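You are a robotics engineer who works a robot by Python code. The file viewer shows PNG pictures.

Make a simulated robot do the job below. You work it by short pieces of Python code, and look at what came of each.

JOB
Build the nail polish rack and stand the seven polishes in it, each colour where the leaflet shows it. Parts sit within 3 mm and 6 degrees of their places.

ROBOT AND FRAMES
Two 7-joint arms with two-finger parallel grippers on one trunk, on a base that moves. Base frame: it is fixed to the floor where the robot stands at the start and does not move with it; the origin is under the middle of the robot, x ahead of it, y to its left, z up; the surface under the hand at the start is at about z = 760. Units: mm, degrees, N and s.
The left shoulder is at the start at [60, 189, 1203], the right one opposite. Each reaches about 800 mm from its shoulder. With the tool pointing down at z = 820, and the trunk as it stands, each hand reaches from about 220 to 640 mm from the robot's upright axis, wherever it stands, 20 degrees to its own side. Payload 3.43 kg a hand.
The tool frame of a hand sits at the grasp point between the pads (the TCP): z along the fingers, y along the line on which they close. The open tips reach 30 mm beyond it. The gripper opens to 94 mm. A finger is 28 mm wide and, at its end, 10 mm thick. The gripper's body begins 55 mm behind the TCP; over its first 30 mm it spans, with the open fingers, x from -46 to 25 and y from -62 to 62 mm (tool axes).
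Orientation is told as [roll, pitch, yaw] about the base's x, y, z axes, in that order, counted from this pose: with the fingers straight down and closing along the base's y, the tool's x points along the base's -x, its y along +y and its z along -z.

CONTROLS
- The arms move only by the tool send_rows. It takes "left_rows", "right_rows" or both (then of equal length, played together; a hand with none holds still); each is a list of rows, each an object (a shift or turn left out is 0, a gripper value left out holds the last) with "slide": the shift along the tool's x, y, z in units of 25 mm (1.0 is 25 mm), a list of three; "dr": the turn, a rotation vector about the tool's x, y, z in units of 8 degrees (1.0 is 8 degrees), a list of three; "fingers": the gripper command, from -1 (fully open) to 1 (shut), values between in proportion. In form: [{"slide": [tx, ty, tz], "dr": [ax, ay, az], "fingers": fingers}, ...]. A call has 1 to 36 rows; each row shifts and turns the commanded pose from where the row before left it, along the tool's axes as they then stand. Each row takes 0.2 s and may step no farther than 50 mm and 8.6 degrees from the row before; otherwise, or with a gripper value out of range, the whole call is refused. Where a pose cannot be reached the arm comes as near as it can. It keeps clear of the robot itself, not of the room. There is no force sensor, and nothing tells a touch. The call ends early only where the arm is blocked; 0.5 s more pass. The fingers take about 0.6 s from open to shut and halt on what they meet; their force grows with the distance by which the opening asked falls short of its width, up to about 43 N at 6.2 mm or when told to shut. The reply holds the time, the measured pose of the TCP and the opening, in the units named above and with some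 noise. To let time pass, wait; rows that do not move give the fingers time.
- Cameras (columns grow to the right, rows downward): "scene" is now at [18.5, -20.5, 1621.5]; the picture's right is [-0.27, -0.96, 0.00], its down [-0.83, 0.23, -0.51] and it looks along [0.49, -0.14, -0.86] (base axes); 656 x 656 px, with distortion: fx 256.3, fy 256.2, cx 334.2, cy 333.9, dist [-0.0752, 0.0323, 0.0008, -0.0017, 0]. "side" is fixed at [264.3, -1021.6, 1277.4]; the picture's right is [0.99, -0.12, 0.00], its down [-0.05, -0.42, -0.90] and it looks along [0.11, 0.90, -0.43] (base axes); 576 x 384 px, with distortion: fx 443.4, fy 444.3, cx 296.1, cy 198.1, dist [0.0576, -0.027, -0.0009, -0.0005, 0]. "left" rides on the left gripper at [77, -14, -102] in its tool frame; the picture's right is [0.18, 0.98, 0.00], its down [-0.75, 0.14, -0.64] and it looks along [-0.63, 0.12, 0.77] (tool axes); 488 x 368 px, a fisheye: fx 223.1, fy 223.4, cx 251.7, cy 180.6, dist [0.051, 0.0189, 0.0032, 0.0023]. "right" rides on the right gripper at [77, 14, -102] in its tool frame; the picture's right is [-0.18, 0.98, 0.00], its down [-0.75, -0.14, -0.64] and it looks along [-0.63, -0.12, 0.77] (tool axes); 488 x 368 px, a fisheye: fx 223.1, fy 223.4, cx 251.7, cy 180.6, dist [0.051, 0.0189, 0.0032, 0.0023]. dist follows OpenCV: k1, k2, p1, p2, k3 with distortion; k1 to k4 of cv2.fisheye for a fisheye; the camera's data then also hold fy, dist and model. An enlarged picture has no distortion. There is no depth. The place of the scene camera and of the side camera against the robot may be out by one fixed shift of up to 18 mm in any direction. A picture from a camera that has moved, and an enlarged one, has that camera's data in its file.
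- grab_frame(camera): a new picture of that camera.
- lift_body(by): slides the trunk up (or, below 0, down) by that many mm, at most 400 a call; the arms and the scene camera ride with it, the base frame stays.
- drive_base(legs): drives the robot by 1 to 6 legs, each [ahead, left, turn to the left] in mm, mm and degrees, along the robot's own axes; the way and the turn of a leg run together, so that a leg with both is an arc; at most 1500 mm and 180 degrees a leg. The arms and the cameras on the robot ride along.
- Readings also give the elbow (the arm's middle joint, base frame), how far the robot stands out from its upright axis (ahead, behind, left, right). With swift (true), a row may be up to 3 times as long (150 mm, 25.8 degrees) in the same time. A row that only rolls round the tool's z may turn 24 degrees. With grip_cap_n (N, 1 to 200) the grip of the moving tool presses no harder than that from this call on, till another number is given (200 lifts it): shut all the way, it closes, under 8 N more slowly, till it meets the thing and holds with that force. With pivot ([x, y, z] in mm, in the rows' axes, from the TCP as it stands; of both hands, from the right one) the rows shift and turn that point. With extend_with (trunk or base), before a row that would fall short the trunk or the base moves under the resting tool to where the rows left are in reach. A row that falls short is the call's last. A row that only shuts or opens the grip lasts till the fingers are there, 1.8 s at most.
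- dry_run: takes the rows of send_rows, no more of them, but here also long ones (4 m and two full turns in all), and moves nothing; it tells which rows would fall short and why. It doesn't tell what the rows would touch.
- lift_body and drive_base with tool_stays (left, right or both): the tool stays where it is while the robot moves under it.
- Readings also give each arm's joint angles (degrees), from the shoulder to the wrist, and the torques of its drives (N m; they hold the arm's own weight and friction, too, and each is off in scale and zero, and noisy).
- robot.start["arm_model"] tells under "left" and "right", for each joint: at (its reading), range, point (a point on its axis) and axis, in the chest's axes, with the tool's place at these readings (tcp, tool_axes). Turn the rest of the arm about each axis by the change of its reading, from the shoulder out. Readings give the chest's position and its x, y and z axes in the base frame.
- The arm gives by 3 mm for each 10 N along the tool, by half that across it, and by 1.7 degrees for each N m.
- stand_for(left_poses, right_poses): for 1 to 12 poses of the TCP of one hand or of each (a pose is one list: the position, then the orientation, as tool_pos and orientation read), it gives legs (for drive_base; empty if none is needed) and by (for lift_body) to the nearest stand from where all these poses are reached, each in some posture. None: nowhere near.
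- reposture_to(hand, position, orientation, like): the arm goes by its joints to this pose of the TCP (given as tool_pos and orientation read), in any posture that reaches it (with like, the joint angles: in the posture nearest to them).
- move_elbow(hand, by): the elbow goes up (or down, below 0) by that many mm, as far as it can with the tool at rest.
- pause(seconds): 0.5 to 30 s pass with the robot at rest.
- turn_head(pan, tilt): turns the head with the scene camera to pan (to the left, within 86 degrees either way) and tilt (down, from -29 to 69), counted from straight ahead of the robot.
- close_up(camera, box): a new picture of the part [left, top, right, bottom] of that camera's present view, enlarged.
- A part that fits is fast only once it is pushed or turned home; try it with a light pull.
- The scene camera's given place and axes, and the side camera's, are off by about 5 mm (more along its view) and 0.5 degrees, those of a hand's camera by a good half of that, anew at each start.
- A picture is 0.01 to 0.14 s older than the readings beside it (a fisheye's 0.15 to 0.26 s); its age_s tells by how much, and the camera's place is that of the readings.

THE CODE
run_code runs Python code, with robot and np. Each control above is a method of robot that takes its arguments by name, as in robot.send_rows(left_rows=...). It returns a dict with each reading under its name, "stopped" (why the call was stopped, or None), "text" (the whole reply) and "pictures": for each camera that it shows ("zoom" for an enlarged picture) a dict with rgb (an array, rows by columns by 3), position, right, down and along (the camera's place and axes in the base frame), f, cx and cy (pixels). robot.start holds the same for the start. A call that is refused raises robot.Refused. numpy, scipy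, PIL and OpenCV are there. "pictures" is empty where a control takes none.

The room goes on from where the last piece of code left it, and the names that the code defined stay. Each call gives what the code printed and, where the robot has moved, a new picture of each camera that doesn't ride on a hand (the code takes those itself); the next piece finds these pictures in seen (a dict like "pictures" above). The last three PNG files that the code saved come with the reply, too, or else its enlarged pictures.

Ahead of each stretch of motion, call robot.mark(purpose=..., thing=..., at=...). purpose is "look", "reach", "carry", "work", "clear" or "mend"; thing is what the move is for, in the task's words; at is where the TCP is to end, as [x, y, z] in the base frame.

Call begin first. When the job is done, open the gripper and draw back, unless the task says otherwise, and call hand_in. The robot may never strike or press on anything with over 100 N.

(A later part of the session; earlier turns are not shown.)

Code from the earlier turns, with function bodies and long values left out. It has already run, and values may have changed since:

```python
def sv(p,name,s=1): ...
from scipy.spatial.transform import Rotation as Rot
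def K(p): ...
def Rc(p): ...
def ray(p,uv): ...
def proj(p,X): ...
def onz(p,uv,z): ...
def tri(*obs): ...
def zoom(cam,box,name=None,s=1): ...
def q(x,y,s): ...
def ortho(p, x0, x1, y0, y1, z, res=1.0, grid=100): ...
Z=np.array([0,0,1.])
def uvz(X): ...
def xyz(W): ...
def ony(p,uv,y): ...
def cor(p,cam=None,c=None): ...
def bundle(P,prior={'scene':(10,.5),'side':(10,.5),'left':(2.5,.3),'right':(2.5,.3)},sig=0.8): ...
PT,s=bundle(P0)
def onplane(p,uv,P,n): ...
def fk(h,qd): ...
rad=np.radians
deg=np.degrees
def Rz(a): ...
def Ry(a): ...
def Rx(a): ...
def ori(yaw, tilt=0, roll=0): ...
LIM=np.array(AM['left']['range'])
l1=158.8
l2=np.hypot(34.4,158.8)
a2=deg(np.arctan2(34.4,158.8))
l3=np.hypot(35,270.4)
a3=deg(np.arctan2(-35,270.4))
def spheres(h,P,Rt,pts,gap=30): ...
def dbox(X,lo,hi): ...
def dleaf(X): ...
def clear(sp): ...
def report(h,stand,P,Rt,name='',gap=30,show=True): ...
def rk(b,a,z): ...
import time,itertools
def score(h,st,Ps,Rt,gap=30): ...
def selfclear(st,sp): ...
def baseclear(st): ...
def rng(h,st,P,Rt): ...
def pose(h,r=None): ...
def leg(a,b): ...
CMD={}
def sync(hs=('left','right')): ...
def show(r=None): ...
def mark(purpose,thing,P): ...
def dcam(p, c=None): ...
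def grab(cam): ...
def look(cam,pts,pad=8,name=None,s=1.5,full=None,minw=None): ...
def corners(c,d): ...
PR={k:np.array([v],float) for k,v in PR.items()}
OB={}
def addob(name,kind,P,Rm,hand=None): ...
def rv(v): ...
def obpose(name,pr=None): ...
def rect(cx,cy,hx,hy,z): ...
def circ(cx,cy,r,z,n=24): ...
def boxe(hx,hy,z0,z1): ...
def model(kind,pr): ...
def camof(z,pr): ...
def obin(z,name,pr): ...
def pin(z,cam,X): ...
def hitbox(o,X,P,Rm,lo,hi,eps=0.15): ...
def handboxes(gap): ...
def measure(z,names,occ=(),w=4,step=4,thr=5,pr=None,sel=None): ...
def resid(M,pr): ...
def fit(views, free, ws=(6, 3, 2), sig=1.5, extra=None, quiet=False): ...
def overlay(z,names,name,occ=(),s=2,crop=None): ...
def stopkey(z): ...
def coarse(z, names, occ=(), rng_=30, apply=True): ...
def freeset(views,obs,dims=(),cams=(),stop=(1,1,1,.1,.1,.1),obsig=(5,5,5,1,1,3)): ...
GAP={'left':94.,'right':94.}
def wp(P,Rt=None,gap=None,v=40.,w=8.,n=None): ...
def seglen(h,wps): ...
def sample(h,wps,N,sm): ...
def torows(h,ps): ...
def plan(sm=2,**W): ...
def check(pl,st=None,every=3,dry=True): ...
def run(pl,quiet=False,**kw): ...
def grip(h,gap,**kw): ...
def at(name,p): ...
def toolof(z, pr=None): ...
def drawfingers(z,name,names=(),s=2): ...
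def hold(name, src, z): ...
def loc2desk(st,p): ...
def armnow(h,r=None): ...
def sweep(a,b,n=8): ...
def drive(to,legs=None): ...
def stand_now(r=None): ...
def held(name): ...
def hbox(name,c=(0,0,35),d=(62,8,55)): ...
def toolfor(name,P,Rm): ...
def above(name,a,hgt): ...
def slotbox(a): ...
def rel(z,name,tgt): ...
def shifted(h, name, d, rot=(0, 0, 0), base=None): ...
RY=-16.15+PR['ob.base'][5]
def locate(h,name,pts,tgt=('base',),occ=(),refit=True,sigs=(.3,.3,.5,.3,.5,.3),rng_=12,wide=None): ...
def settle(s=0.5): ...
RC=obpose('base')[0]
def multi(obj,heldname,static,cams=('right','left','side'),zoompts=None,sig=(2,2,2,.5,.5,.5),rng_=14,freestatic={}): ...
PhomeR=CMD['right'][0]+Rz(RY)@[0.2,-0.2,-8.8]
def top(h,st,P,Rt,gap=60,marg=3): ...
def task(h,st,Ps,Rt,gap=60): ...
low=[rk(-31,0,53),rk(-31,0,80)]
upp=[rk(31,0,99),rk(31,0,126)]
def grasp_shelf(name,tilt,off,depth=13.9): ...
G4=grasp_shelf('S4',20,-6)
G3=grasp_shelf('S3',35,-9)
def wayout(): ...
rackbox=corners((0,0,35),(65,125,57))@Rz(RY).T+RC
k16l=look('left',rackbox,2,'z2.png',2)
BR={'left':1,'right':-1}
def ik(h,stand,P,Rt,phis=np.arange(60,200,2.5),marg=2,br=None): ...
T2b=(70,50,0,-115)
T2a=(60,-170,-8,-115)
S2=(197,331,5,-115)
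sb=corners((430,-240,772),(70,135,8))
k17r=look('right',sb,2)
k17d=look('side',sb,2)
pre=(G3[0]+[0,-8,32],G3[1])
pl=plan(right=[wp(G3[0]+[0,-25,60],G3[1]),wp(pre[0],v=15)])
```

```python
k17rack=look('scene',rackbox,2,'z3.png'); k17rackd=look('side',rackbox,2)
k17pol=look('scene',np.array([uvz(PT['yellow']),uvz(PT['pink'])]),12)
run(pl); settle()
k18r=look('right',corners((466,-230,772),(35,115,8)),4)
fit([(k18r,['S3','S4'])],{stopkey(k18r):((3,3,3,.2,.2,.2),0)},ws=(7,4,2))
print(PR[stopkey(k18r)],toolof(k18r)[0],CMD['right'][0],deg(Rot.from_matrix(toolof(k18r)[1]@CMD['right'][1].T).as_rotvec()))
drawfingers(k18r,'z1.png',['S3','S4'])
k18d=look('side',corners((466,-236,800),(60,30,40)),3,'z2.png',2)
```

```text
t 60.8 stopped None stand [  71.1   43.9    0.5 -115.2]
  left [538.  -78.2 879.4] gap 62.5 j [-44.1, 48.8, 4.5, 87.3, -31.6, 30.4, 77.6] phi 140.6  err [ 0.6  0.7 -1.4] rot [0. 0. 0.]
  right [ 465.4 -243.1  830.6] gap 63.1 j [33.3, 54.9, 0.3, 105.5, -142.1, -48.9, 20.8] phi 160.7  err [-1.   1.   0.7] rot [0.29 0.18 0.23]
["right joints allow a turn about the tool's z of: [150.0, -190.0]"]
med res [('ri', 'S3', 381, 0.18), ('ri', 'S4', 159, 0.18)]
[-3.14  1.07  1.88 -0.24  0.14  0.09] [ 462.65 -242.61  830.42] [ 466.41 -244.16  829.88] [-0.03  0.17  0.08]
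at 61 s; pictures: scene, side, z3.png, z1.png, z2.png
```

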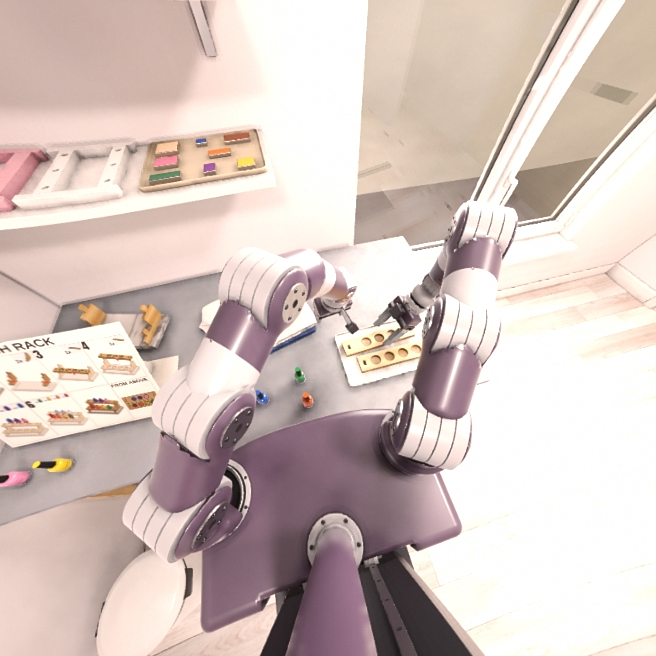

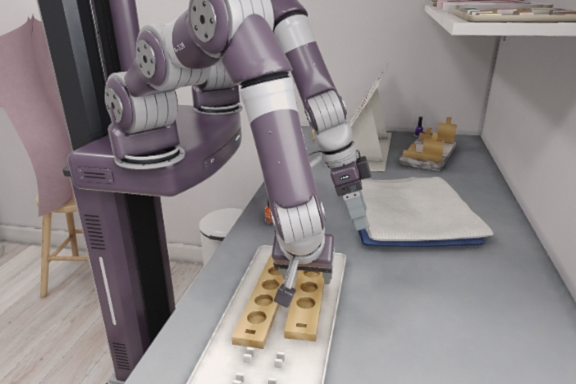

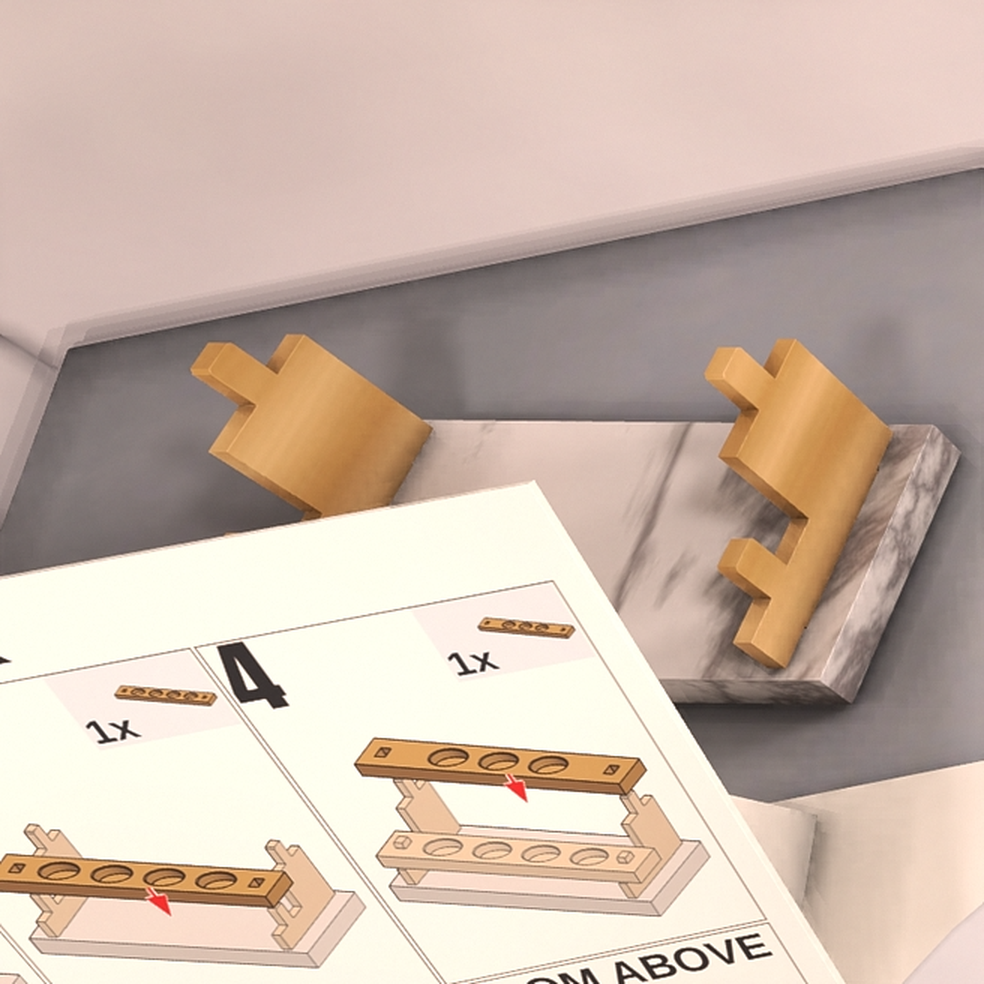

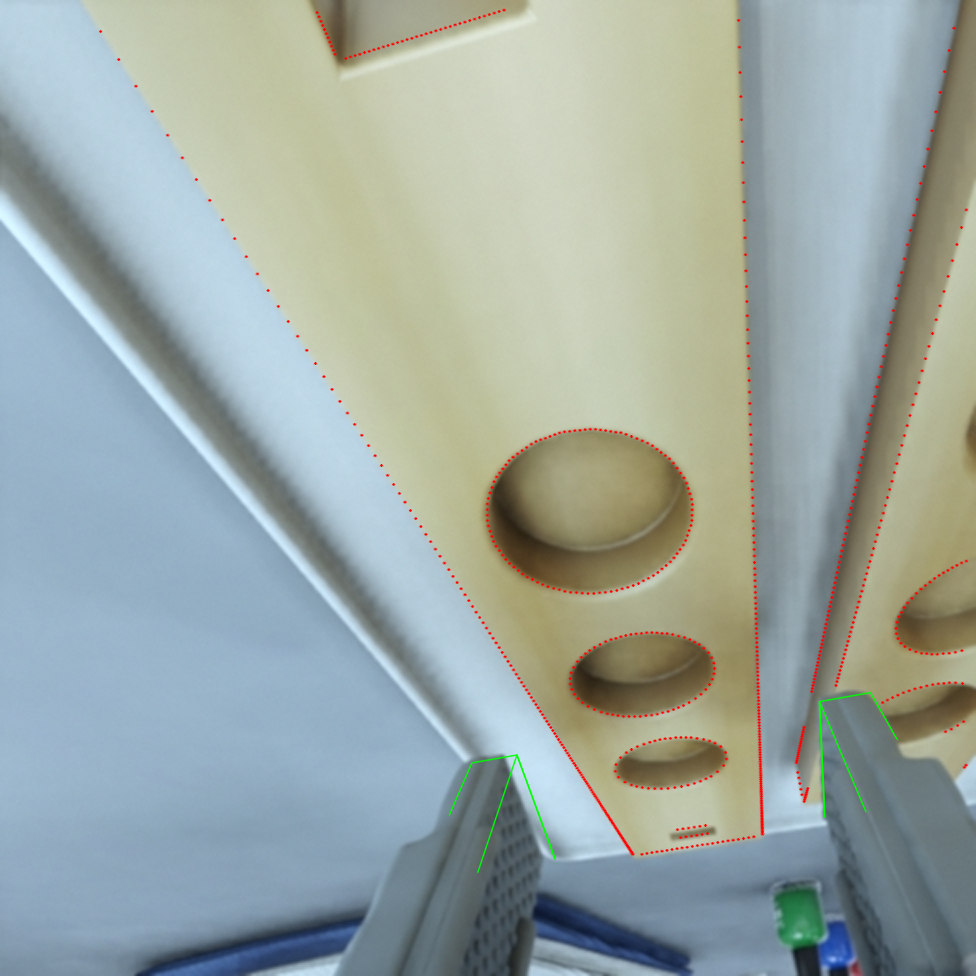

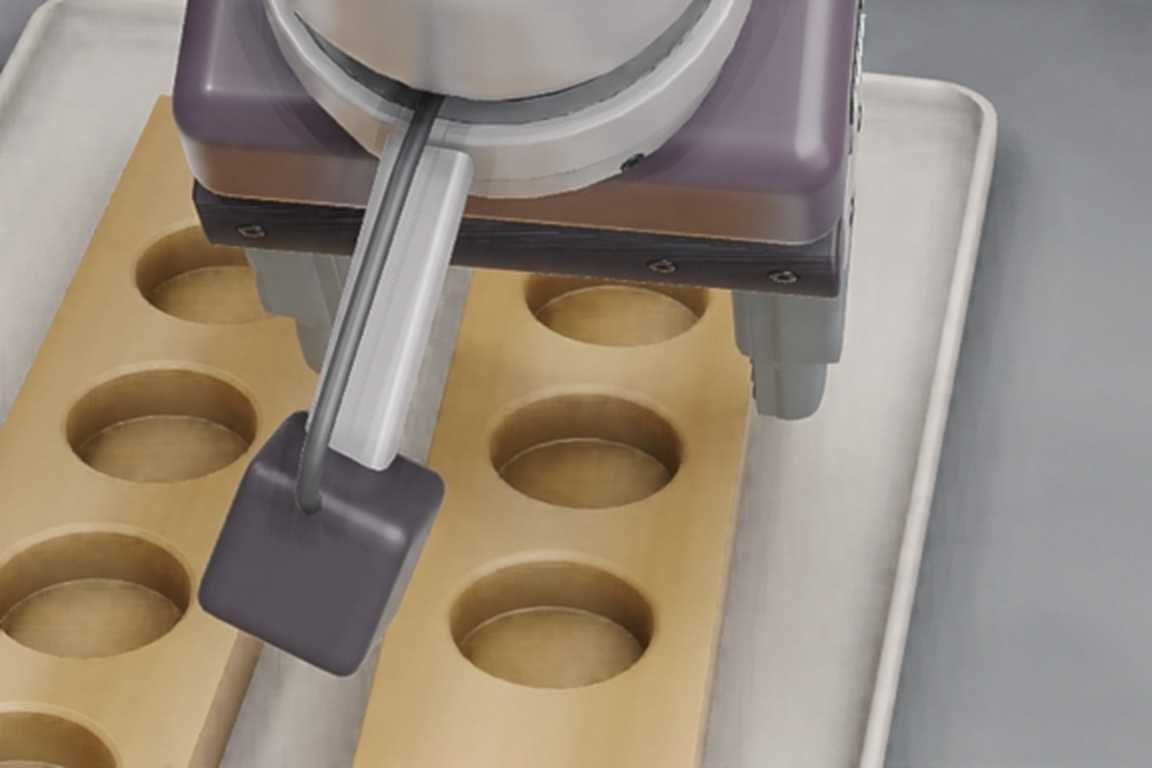

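```python
FY={'right':-1.1,'left':1.55}
def cmdfor(z,P,Rt):
    # command that brings the real fingers to (P,Rt), given the pose seen in this hand picture
    h=z['cam']; Pt,R_=toolof(z); Rn=Rt@R_.T@CMD[h][1]
    return P-Rt[:,1]*FY[h]+(CMD[h][0]-Pt),Rn
G3=grasp_shelf('S3',35,-9,14.4); Pg,Rg=cmdfor(k18r,*G3); print(Pg)
mark('reach','three-hole shelf',Pg)
pl=plan(sm=1,right=[wp(Pg+[0,0,18],Rg,v=10),wp(Pg,v=8)]); pl['right'].append(pl['right'][-1][:2]+(0.,))
run(pl); settle()
k19r=look('right',corners((466,-230,772),(35,115,8)),4)
k19d=look('side',corners((440,-250,785),(70,110,20)),3); k19l=look('left',sb,2); k19s=look('scene',sb,2)
addob('S3b','s3',*obpose('S3'))
v19=[(k19r,['S3b','S4']),(k19d,['S3b','S4'])]
fr={stopkey(k19r):((3,3,3,.2,.2,.2),0),'ob.S3b':((2,2,1,1,1,1),None)}
fit(v19,fr,ws=(7,4,2)); hold('S3h','S3b',k19r)
drawfingers(k19r,'z1.png',['S3h','S4']); sv(k19s,'z2.png',1.5); overlay(k19d,['S3b','S4'],'z3.png')
```

```text
[ 469.07 -237.78  796.83]
t 63.6 stopped None stand [  71.1   44.     0.5 -115.2]
  left [538.  -78.2 879.4] gap 62.5 j [-44.1, 48.8, 4.5, 87.3, -31.6, 30.4, 77.6] phi 140.6  err [ 0.6  0.7 -1.4] rot [0. 0. 0.]
  right [ 466.7 -235.7  796.8] gap 51.0 j [32.4, 59.3, 2.0, 102.6, -139.1, -46.1, 17.8] phi 163.9  err [-2.3  2.1 -0. ] rot [0.38 0.03 0.08]
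["right joints allow a turn about the tool's z of: [150.0, -190.0]"]
ob.S3b [ 465.11 -226.3   778.98    0.12    0.17   -0.13] +- [0.2  0.38 0.31 0.13 0.31 0.11]
med res [('ri', 'S3b', 364, 0.19), ('ri', 'S4', 276, 0.15), ('si', 'S3b', 188, 0.54), ('si', 'S4', 268, 1.49)]
S3h in hand [ 2.01 -1.47 20.17] [-27.33  28.14 -87.2 ]
at 64 s; pictures: scene, side, z1.png, z2.png, z3.png
```

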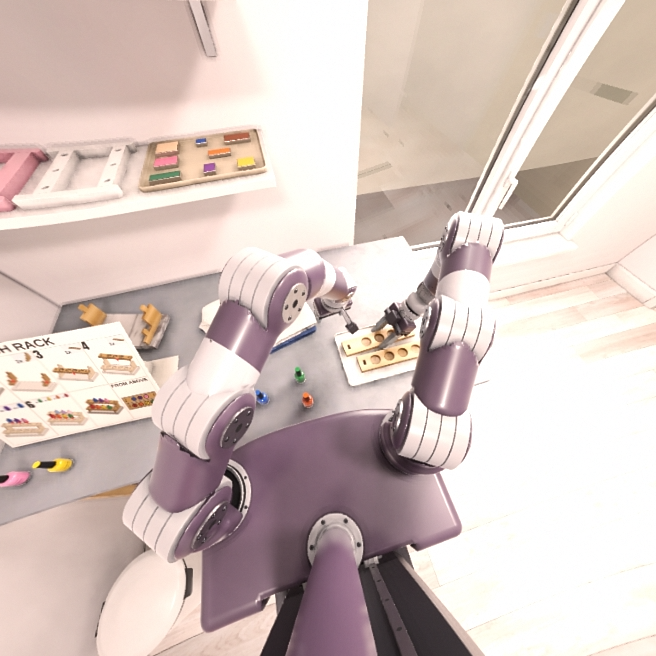

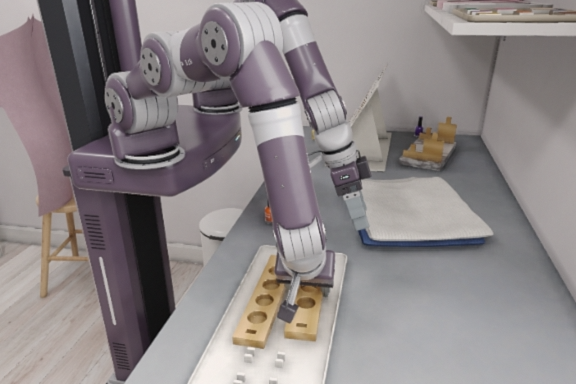

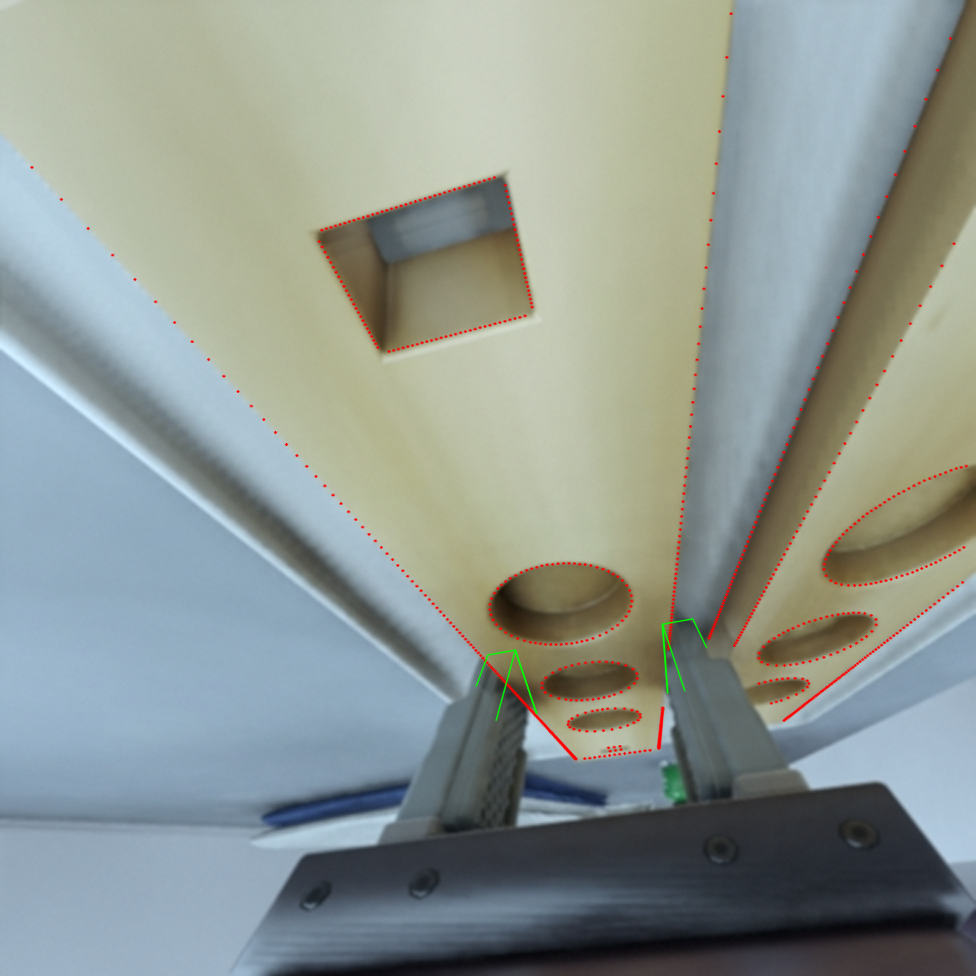

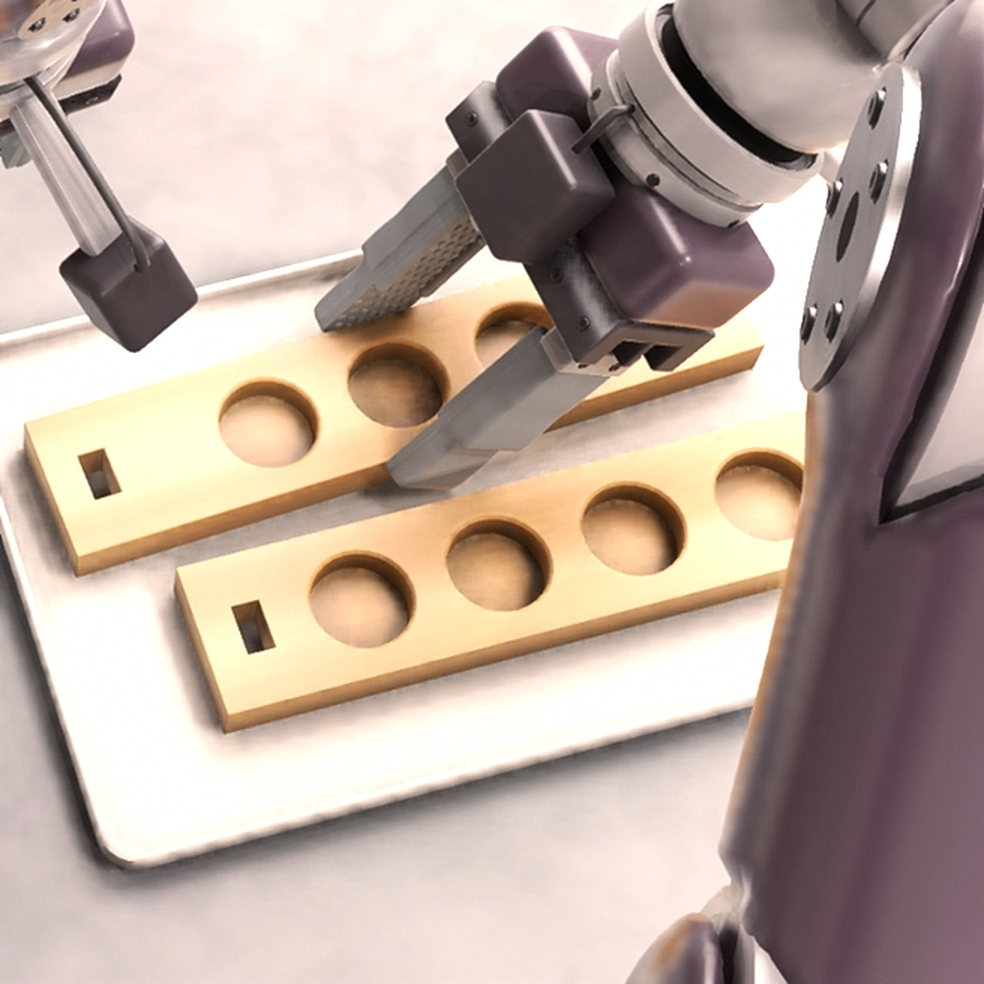

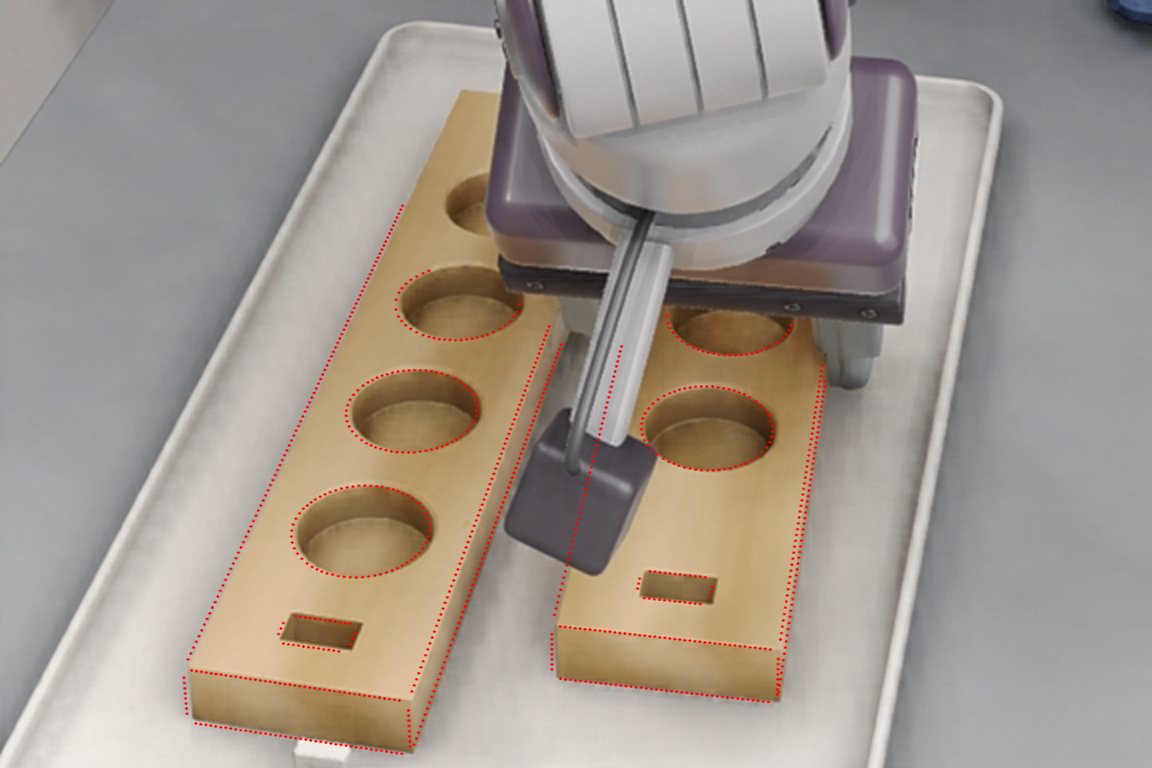

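```python
addob('SR','side',rk(0,-104.9,0.4),Rz(RY))
k17rack['mask']=[[(-5,385),(358,315),(460,470),(560,660),(-5,660)]]
print(coarse(k17rack,['base','SL','SR'],rng_=25))
vs=[(k17rack,['base','SL','SR']),(k17rackd,['base','SL','SR']),(k16l,['base','SL','SR'])]
fr={stopkey(v[0]):((3,3,3,.3,.3,.3),0) for v in vs}; fr[stopkey(k17rack)]=((10,10,10,.3,.3,.3),0)
fit(vs,fr,ws=(6,4),quiet=True)
fr['ob.SR']=((.4,.4,.4,1.5,.2,.3),None); fr['ob.SL']=((.4,.4,.4,1.5,.2,.3),None); fit(vs,fr,ws=(3,2))
print(rel(k16l,'SL','base'),rel(k16l,'SR','base'))
overlay(k17rack,['base','SL','SR'],'z1.png',s=1.5)
def boxpts(lo,hi,step=6):
    g=[np.linspace(l,h_,max(2,int((h_-l)/step)+1)) for l,h_ in zip(lo,hi)]; P=np.array(list(itertools.product(*g)))
    return P[np.any((P==np.array(lo))|(P==np.array(hi)),axis=1)]
def handpts(h,gap):
    g=gap/2; sg=1 if h=='left' else -1
    B=[((-14,g-2.5,-50),(14,g+16,10)),((-14,-g-16,-50),(14,-g+2.5,10)),((-14,g,10),(14,g+10,30)),((-14,-g-10,10),(14,-g,30)),((-25,-62,-115),(25,62,-55)),((-46,-25,-105),(-25,25,-55)),((66,-14*sg-17,-128),(103,-14*sg+17,-90))]
    return np.concatenate([boxpts(a,b) for a,b in B])
STATIC=['base','SL','SR']; BOTTLES={}
def dstatic(X):
    d={}
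    for n in STATIC:
        P,Rm=obpose(n); Y=(X-P)@Rm; d[n]=min(dbox(Y,lo,hi).min() for lo,hi in model(OB[n]['kind'],PR)[1])
    for n,c in BOTTLES.items():
        r=np.hypot(X[:,0]-c[0],X[:,1]-c[1]); z=X[:,2]-c[2]
        d[n]=min(np.hypot(np.maximum(r-15.8,0),np.maximum(z-38,0)).min(),np.hypot(np.maximum(r-8,0),np.maximum(z-76,0)).min())
    return d
def near(h,ps,inhand=None,every=1,st=None):
    st=st or stand_now()
    for k in sorted(set(list(range(0,len(ps),every))+[len(ps)-1])):
        P,Rt,g=ps[k]; g=max(g,inhand[2]) if inhand else g
        X=handpts(h,g)@Rt.T+P; d=dstatic(X); m=min(d,key=d.get); s='hand %s %d lf %d wl %d'%(m,d[m],dleaf(X).min(),873-X[:,1].max())
        if inhand:
            Y=(inhand[3]@inhand[1].T+inhand[0])@Rt.T+P; d=dstatic(Y); m=min(d,key=d.get); s+=' | part %s %.1f lf %d zmin %d'%(m,d[m],dleaf(Y).min(),Y[:,2].min())
        sol=ik(h,st,P,Rt,marg=1)
        if sol:
            cs=[clear(spheres(h,P,Rt,sol[i][2],g)) for i in (0,-1)]; sp=spheres(h,P,Rt,sol[-1][2],g)
            s+=' | phi %d-%d j %s sh %s lf %s wl %d self %d'%(sol[0][0],sol[-1][0],np.round(sol[-1][1][[0,4,5,6]]).astype(int),[int(c['shelf']) for c in cs],[int(c['leaf']) for c in cs],cs[1]['wall'],selfclear(st,sp))
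        else: s+=' | NO IK'
        print(k,np.round(P).astype(int),s)
SHP=boxpts((-26,-122,-15.4),(26,122,0))
IH3=obpose('S3h')+(51,SHP)
Rg4=ori(90,20); IH4=(Rg4.T@np.array([0,6,-18.6]),Rg4.T,51,SHP)
def tf(IH,P,Rm): Rt=Rm@IH[1].T; return P-Rt@IH[0],Rt
S2=(197,331,6,-115)
saved=dict(CMD); g=dict(GAP); GAP['left']=0
CMD['left']=tf(IH4,np.array([690,270,880.]),Rz(-45))
pl=plan(left=[wp(*tf(IH4,np.array([688,400,893.]),Rz(-35)),v=30),wp(*tf(IH4,rk(-22,-95,112),Rz(RY-5)),v=30),wp(*tf(IH4,rk(-36,-25,82),Rz(RY)),v=25),wp(*tf(IH4,rk(-31,0,65),Rz(RY)),v=15)])
near('left',pl['left'],IH4,1,S2); CMD.update(saved); GAP.update(g)
```

```text
((np.float64(133.76034328176777), -2, 4), array([-1.81,  1.85, -1.33]))
ob.SR [700.54 505.79 782.45  -0.04  -0.01   0.05] +- [0.13 0.22 0.15 0.23 0.13 0.17]
ob.SL [759.42 707.38 782.41  -0.36   0.15  -0.11] +- [0.16 0.31 0.18 0.29 0.14 0.22]
med res [('sc', 'base', 225, 0.25), ('sc', 'SL', 118, 0.11), ('sc', 'SR', 171, 0.23), ('si', 'base', 280, 0.27), ('si', 'SL', 149, 0.25), ('si', 'SR', 199, 0.22), ('le', 'base', 286, 0.19), ('le', 'SL', 135, 0.51), ('le', 'SR', 208, 0.28)]
(array([  0.27, 104.94,   0.53]), array([-0.41,  0.04, -0.11])) (array([   0.17, -105.07,    0.65]), array([-0.06, -0.02,  0.05]))
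0 [686 274 899] hand SR 185 lf 140 wl 552 | part SR 103.5 lf 163 zmin 865 | phi 127-132 j [-43 -27  48 101] sh [64, 58] lf [142, 142] wl 179 self 180
1 [685 295 901] hand SR 166 lf 125 wl 532 | part SR 81.3 lf 148 zmin 867 | phi 127-132 j [-41 -27  48 101] sh [62, 57] lf [127, 127] wl 178 self 188
2 [685 323 904] hand SR 140 lf 106 wl 505 | part SR 52.7 lf 129 zmin 870 | phi 127-135 j [-38 -28  46 102] sh [59, 52] lf [107, 107] wl 178 self 189
3 [685 352 907] hand SR 115 lf 88 wl 478 | part SR 23.8 lf 111 zmin 873 | phi 127-137 j [-35 -30  43 103] sh [56, 47] lf [90, 90] wl 177 self 190
4 [685 381 910] hand SR 92 lf 71 wl 451 | part SR 4.0 lf 95 zmin 875 | phi 127-140 j [-32 -31  41 104] sh [52, 43] lf [74, 74] wl 176 self 194
5 [684 410 911] hand SR 71 lf 59 wl 424 | part SR 5.5 lf 81 zmin 877 | phi 125-140 j [-29 -31  41 104] sh [50, 41] lf [62, 62] wl 176 self 187
6 [683 439 912] hand SR 51 lf 50 wl 396 | part SR 5.9 lf 68 zmin 877 | phi 125-142 j [-26 -33  38 106] sh [49, 37] lf [57, 57] wl 176 self 193
7 [682 468 912] hand SR 25 lf 49 wl 368 | part SR 6.1 lf 58 zmin 878 | phi 125-142 j [-22 -33  38 106] sh [49, 35] lf [56, 56] wl 176 self 189
8 [681 496 912] hand SR 13 lf 49 wl 341 | part SR 12.3 lf 51 zmin 877 | phi 125-142 j [-19 -33  38 105] sh [48, 34] lf [56, 56] wl 176 self 187
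9 [681 522 908] hand SR 11 lf 51 wl 316 | part SR 21.1 lf 49 zmin 874 | phi 125-142 j [-15 -33  38 105] sh [51, 34] lf [57, 57] wl 175 self 184
10 [683 545 900] hand SR 24 lf 53 wl 293 | part SR 16.6 lf 52 zmin 866 | phi 125-145 j [-12 -35  36 106] sh [56, 33] lf [59, 59] wl 173 self 192
11 [685 567 891] hand SR 41 lf 55 wl 272 | part SR 10.3 lf 54 zmin 856 | phi 125-145 j [ -9 -35  35 105] sh [61, 34] lf [60, 60] wl 171 self 189
12 [688 586 882] hand SR 56 lf 56 wl 254 | part SR 8.9 lf 57 zmin 847 | phi 125-145 j [ -7 -35  35 104] sh [65, 36] lf [61, 61] wl 168 self 189
13 [693 599 873] hand base 58 lf 59 wl 241 | part SR 7.5 lf 61 zmin 839 | phi 122-147 j [ -5 -38  32 105] sh [72, 31] lf [61, 64] wl 163 self 200
14 [697 607 868] hand base 52 lf 62 wl 233 | part SR 5.8 lf 63 zmin 833 | phi 122-147 j [ -4 -38  32 104] sh [75, 30] lf [58, 67] wl 159 self 202
15 [698 610 865] hand base 50 lf 63 wl 230 | part SR 5.1 lf 64 zmin 831 | phi 122-147 j [ -4 -38  32 104] sh [76, 30] lf [56, 68] wl 157 self 202
at 64 s; pictures: z1.png
```

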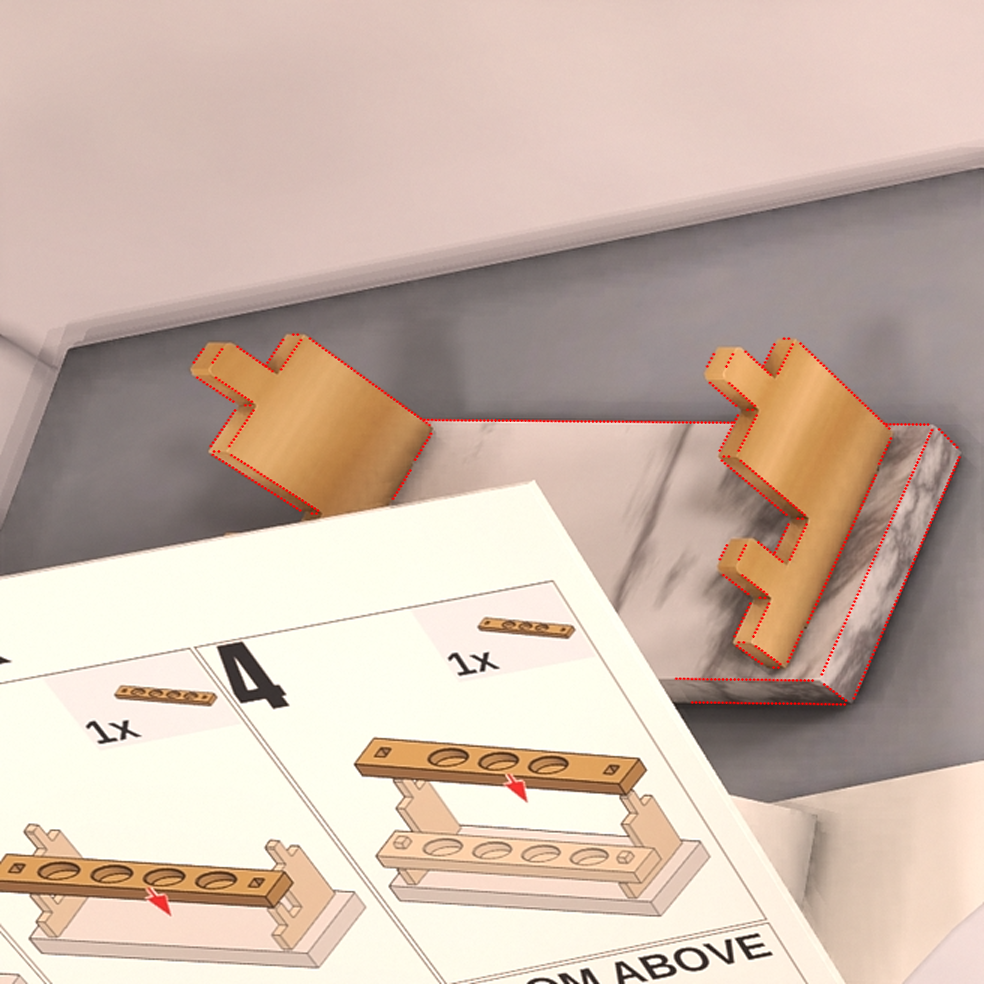

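```python
def s2here(P,Rm,st=None):
    st=st or stand_now(); d=st[2]-S2[2]
    return np.array([st[0],st[1],0])+Rz(d)@(np.array(P,float)-[S2[0],S2[1],0]),Rz(d)@Rm
car3=tf(IH3,*s2here((690,20,885),Rz(-30))); print(car3[0])
P,Rt=CMD['right']
pl=plan(right=[wp(P+[0,0,24],v=10),wp(P+[15,-65,45],Rz(-8)@Rt,v=25),wp(*car3,v=25)])
XL=handpts('left',63)@CMD['left'][1].T+CMD['left'][0]
from scipy.spatial import cKDTree
tr=cKDTree(XL)
print([int(tr.query((SHP@IH3[1].T+IH3[0])@r_.T+p_)[0].min()) for p_,r_,_ in pl['right']])
check(pl,every=2)
```

```text
[ 524.77 -320.21  902.59]
[83, 78, 70, 62, 53, 52, 57, 58, 53, 63, 73, 77]
rows 12
0  | r [ 469 -238  799] phi 137-162 j1,5,7 [  32 -146   29] sh [386, 368, 353] lf 625 wl 383 dk 7 self 133 | arms 107
2  | r [ 469 -239  815] phi 135-162 j1,5,7 [  32 -146   29] sh [386, 368, 353] lf 625 wl 383 dk 23 self 138 | arms 101
4  | r [ 476 -266  830] phi 130-157 j1,5,7 [  35 -147   32] sh [399, 382, 370] lf 625 wl 380 dk 38 self 135 | arms 125
6  | r [ 487 -301  847] phi 122-152 j1,5,7 [  39 -148   39] sh [414, 399, 390] lf 625 wl 371 dk 55 self 128 | arms 157
8  | r [ 506 -312  874] phi 122-150 j1,5,7 [  41 -142   46] sh [416, 404, 397] lf 625 wl 358 dk 82 self 133 | arms 154
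10  | r [ 522 -319  899] phi 122-147 j1,5,7 [  41 -137   55] sh [411, 408, 400] lf 625 wl 349 dk 107 self 126 | arms 145
11  | r [ 525 -320  903] phi 122-147 j1,5,7 [  41 -136   56] sh [407, 407, 400] lf 625 wl 348 dk 111 self 127 | arms 144
every row is in reach
at 64 s; pictures: scene, side
```

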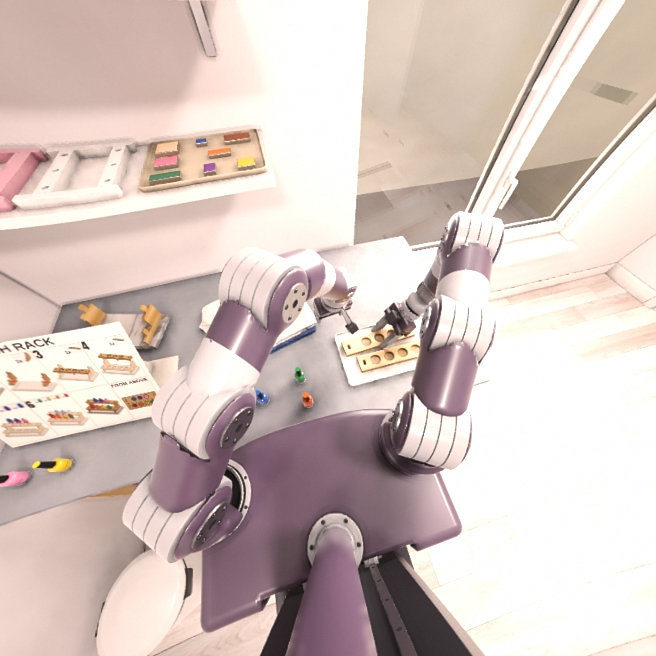

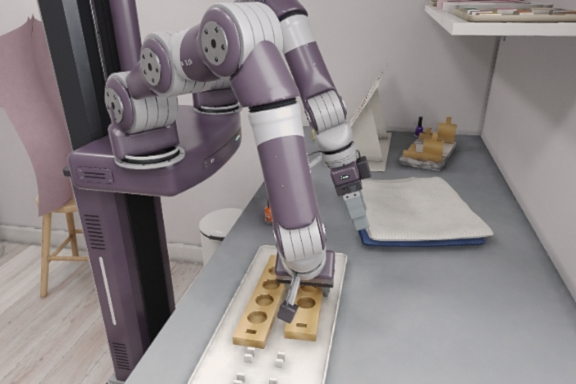

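```python
mark('carry','three-hole shelf',car3[0])
run(pl)
def shbox(name,y0=-112,y1=112): return hbox(name,(0,(y0+y1)/2,-4),(30,(y1-y0)/2,6))
k20r=look('right',shbox('S3h'),3)
print(PR['ob.S3h']); fit([(k20r,['S3h'])],{'ob.S3h':((1,1,1,1,2,1),None)},ws=(5,3,2))
overlay(k20r,['S3h'],'z1.png')
sweep(stand_now(),T2a,3)
```

```text
t 66.8 stopped None stand [  71.1   43.7    0.5 -115.2]
  left [538.1 -78.2 879.3] gap 62.5 j [-44.1, 48.8, 4.5, 87.3, -31.6, 30.4, 77.6] phi 140.6  err [ 0.7  0.7 -1.5] rot [-0.01  0.1  -0.  ]
  right [ 524.9 -319.   902.1] gap 51.0 j [40.8, 46.6, -2.0, 105.0, -127.9, -47.1, 42.5] phi 149.6  err [ 0.2  1.2 -0.5] rot [0.07 0.07 0.09]
["right joints allow a turn about the tool's z of: [130.0, -210.0]"]
[ 2.01 -1.47 20.17  0.    0.    0.  ]
ob.S3h [ 1.73 -1.34 19.82  0.23 -0.11 -0.11] +- [0.06 0.08 0.1  0.2  0.07 0.16]
med res [('ri', 'S3h', 432, 0.24)]
[71 44  0]  l [538 -78 879] {'shelf': 208, 'leaf': 371, 'wall': 352, 'desk': 86} r [ 525 -319  902] {'shelf': 400, 'leaf': 625, 'wall': 347, 'desk': 110} 255
[ 71 -28  -2]  l [ 531 -173  879] {'shelf': 252, 'leaf': 402, 'wall': 361, 'desk': 86} r [ 506 -412  902] {'shelf': 471, 'leaf': 692, 'wall': 366, 'desk': 110} 213
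[ 67 -99  -5]  l [ 520 -266  879] {'shelf': 305, 'leaf': 445, 'wall': 375, 'desk': 86} r [ 483 -505  902] {'shelf': 545, 'leaf': 761, 'wall': 389, 'desk': 110} 131
[  60 -170   -8]  l [ 504 -359  879] {'shelf': 352, 'leaf': 497, 'wall': 392, 'desk': 86} r [ 455 -596  902] {'shelf': 615, 'leaf': 832, 'wall': 418, 'desk': 110} 52
at 67 s; pictures: scene, side, z1.png
```

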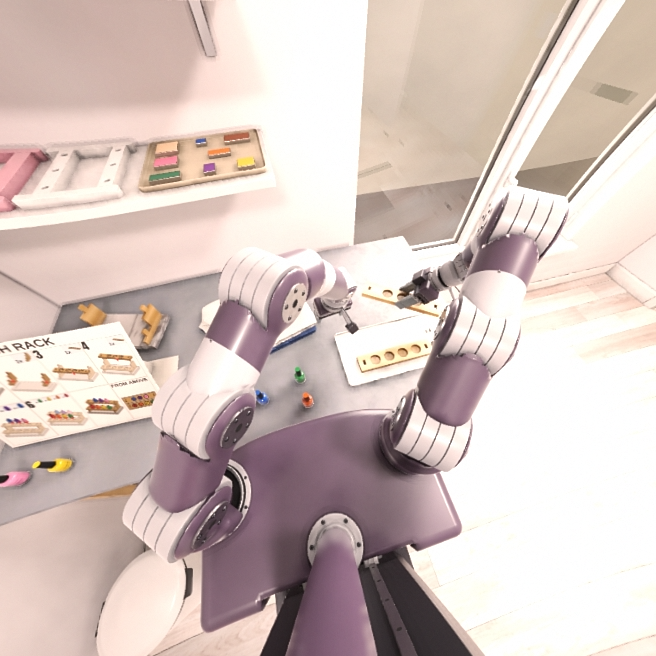

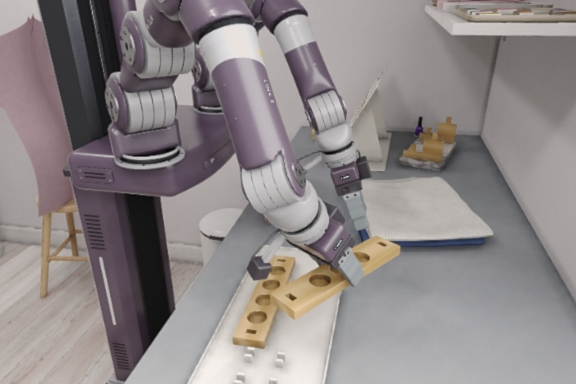

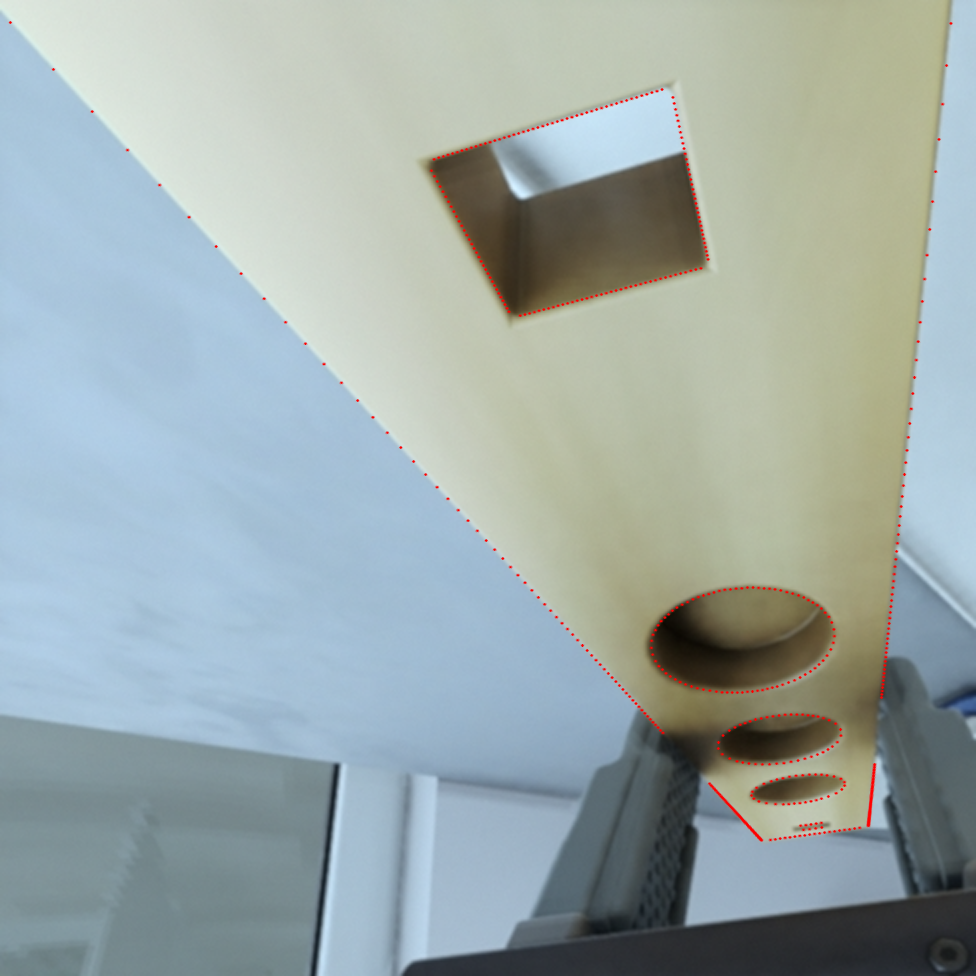

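```python
G4=grasp_shelf('S4',20,-6,14.0)
def moved(to):
    a=stand_now(); return {h:(loc2desk(to,Rz(-a[2])@(CMD[h][0]-[a[0],a[1],0])),Rz(to[2]-a[2])@CMD[h][1]) for h in CMD}
saved=dict(CMD)
for s_ in [(60,-170,-8,-115),(90,-135,-14,-115)]:
    CMD.update(moved(s_)); print(s_,baseclear(s_)['legR'],CMD['left'][0])
    pl=plan(left=[wp(G4[0]+[10,-20,55],G4[1]),wp(G4[0]+[0,-4,30],v=15),wp(G4[0],v=10)]); check(pl,s_,every=3,dry=False); CMD.update(saved)
```

```text
(60, -170, -8, -115) 52 [ 503.09 -360.01  880.8 ]
rows 19
0  | l [ 501 -358  880] phi 117-140 j1,5,7 [-44 -25  71] sh [366, 358, 352] lf 497 wl 395 dk 87 self 149 | arms 144
3  | l [ 478 -341  874] phi 125-142 j1,5,7 [-47 -28  98] sh [371, 366, 363] lf 497 wl 401 dk 81 self 154 | arms 142
6  | l [ 453 -321  867] phi 135-142 j1,5,7 [-48 -27 121] sh [371, 369, 369] lf 497 wl 412 dk 74 self 153 | arms 127
9  | l [ 427 -302  860] phi 140-145 j1,5,7 [-48 -21 140] sh [369, 368, 368] lf 497 wl 429 dk 67 self 151 | arms 124
12  | l [ 404 -282  849] phi 145-147 j1,5,7 [-47 -15 155] sh [364, 363, 363] lf 497 wl 452 dk 56 self 133 | arms 137
15  | l [ 394 -267  818] phi 145-155 j1,5,7 [-46 -16 157] sh [365, 362, 360] lf 497 wl 461 dk 24 self 123 | arms 140
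18  | l [ 394 -264  798] phi 145-157 j1,5,7 [-46 -16 158] sh [365, 360, 358] lf 497 wl 461 dk 5 self 124 | arms 139
(90, -135, -14, -115) 68 [ 510.8  -370.29  880.8 ]
rows 20
0  | l [ 509 -368  880] phi 117-140 j1,5,7 [-44 -25  71] sh [333, 328, 326] lf 450 wl 384 dk 87 self 149 | arms 144
3  | l [ 486 -350  874] phi 125-142 j1,5,7 [-47 -28  98] sh [340, 338, 338] lf 450 wl 398 dk 81 self 153 | arms 140
6  | l [ 460 -330  868] phi 135-142 j1,5,7 [-49 -27 121] sh [345, 345, 345] lf 450 wl 408 dk 75 self 150 | arms 125
9  | l [ 435 -309  861] phi 140-145 j1,5,7 [-49 -21 140] sh [346, 346, 347] lf 450 wl 423 dk 68 self 145 | arms 120
12  | l [ 410 -289  854] phi 145-147 j1,5,7 [-48 -14 158] sh [342, 343, 343] lf 450 wl 445 dk 61 self 125 | arms 131
15  | l [ 395 -269  827] phi 145-152 j1,5,7 [-48 -12 162] sh [342, 341, 341] lf 450 wl 460 dk 34 self 107 | arms 134
18  | l [ 394 -265  801] phi 145-157 j1,5,7 [-47 -13 162] sh [341, 340, 341] lf 450 wl 461 dk 8 self 107 | arms 133
19  | l [ 394 -264  798] phi 145-157 j1,5,7 [-47 -13 162] sh [341, 340, 341] lf 450 wl 461 dk 5 self 107 | arms 133
at 67 s; pictures: none, as the robot has not moved
```

```python
T2a=(55,-185,-8,-115)
mark('reach','four-hole shelf',G4[0])
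drive(T2a); sync(); print(baseclear(stand_now()))
pl=plan(left=[wp(G4[0]+[20,-25,48],ori(75,20)),wp(G4[0]+[0,-3,30],G4[1],v=15)]); check(pl,every=3)
```

```text
t 69.0 stopped None stand [  55.  -180.9   -8.  -114.8]
  left [ 499.3 -371.5  880.8] gap 62.5 j [-44.1, 48.8, 4.5, 87.3, -31.6, 30.4, 77.6] phi 140.6  err [ 1.3 -0.2  0. ] rot [ 0.09 -0.1   0.06]
  right [ 447.8 -607.5  902. ] gap 51.0 j [40.9, 46.7, -2.0, 104.9, -128.0, -47.1, 42.4] phi 149.6  err [-1.9  0.6 -0.6] rot [0.13 0.12 0.27]
{'legR': 44, 'pedal': 498, 'bin': 544, 'legL': 809, 'col': 256}
rows 14
0  | l [ 497 -369  880] phi 117-140 j1,5,7 [-44 -25  71] sh [374, 367, 362] lf 508 wl 399 dk 87 self 149 | arms 145
3  | l [ 473 -346  870] phi 125-142 j1,5,7 [-46 -29  98] sh [379, 374, 371] lf 508 wl 406 dk 77 self 154 | arms 144
6  | l [ 446 -320  859] phi 135-145 j1,5,7 [-47 -27 121] sh [379, 377, 375] lf 508 wl 418 dk 66 self 152 | arms 139
9  | l [ 420 -295  848] phi 140-147 j1,5,7 [-47 -22 141] sh [376, 374, 373] lf 508 wl 436 dk 55 self 147 | arms 140
12  | l [ 397 -270  830] phi 145-152 j1,5,7 [-45 -17 155] sh [370, 367, 366] lf 508 wl 459 dk 37 self 128 | arms 146
13  | l [ 394 -267  828] phi 145-155 j1,5,7 [-45 -16 156] sh [370, 366, 364] lf 508 wl 461 dk 35 self 126 | arms 147
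every row is in reach
at 69 s; pictures: scene, side
```

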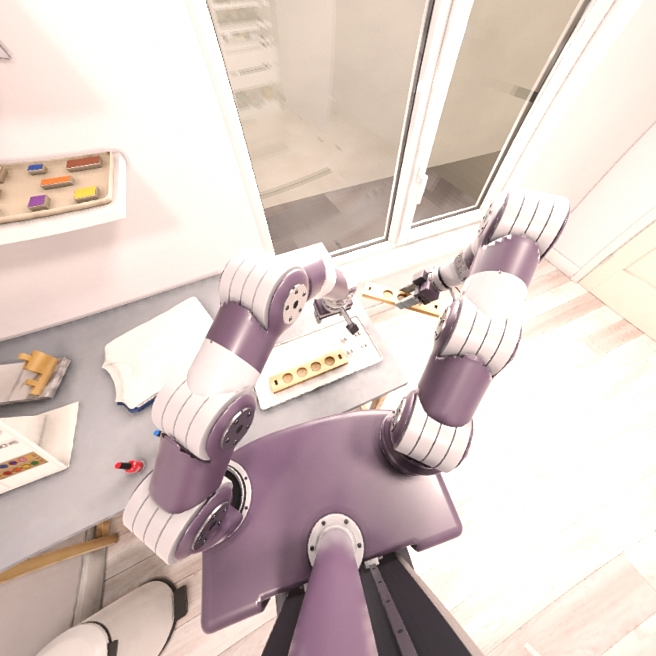

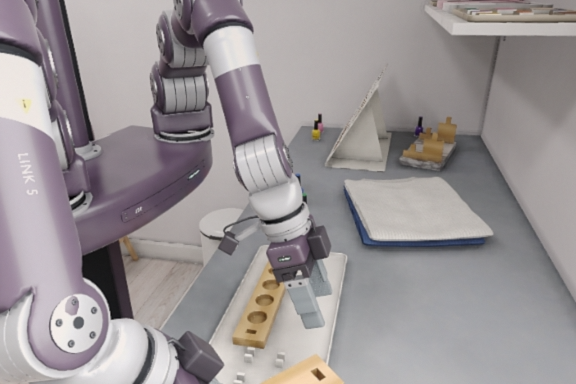

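```python
run(pl); settle()
k21l=look('left',corners((394,-258,772),(35,112,8)),4)
fit([(k21l,['S4'])],{stopkey(k21l):((3,3,3,.2,.2,.2),0)},ws=(8,4,2))
print(PR[stopkey(k21l)],toolof(k21l)[0],CMD['left'][0],deg(Rot.from_matrix(toolof(k21l)[1]@CMD['left'][1].T).as_rotvec()))
drawfingers(k21l,'z1.png',['S4'])
```

```text
t 72.7 stopped None stand [  55.4 -179.6   -8.  -114.2]
  left [ 394.1 -264.8  826.6] gap 62.5 j [-44.9, 45.5, 15.0, 93.6, -17.3, 43.2, 157.6] phi 154.1  err [-0.1  2.4 -1.8] rot [-0.    0.09  0.02]
  right [ 448.2 -606.3  902.2] gap 51.0 j [40.8, 46.7, -2.0, 104.9, -128.0, -47.1, 42.5] phi 149.6  err [0.4 1.2 0.2] rot [0.06 0.06 0.16]
["left joints allow a turn about the tool's z of: [330.0, -10.0]"]
med res [('le', 'S4', 492, 0.17)]
[-0.83 -0.77  1.3  -0.14 -0.02  0.27] [ 393.71 -267.58  826.35] [ 394.27 -267.26  828.37] [-0.27 -0.06  0.17]
at 73 s; pictures: scene, side, z1.png
```

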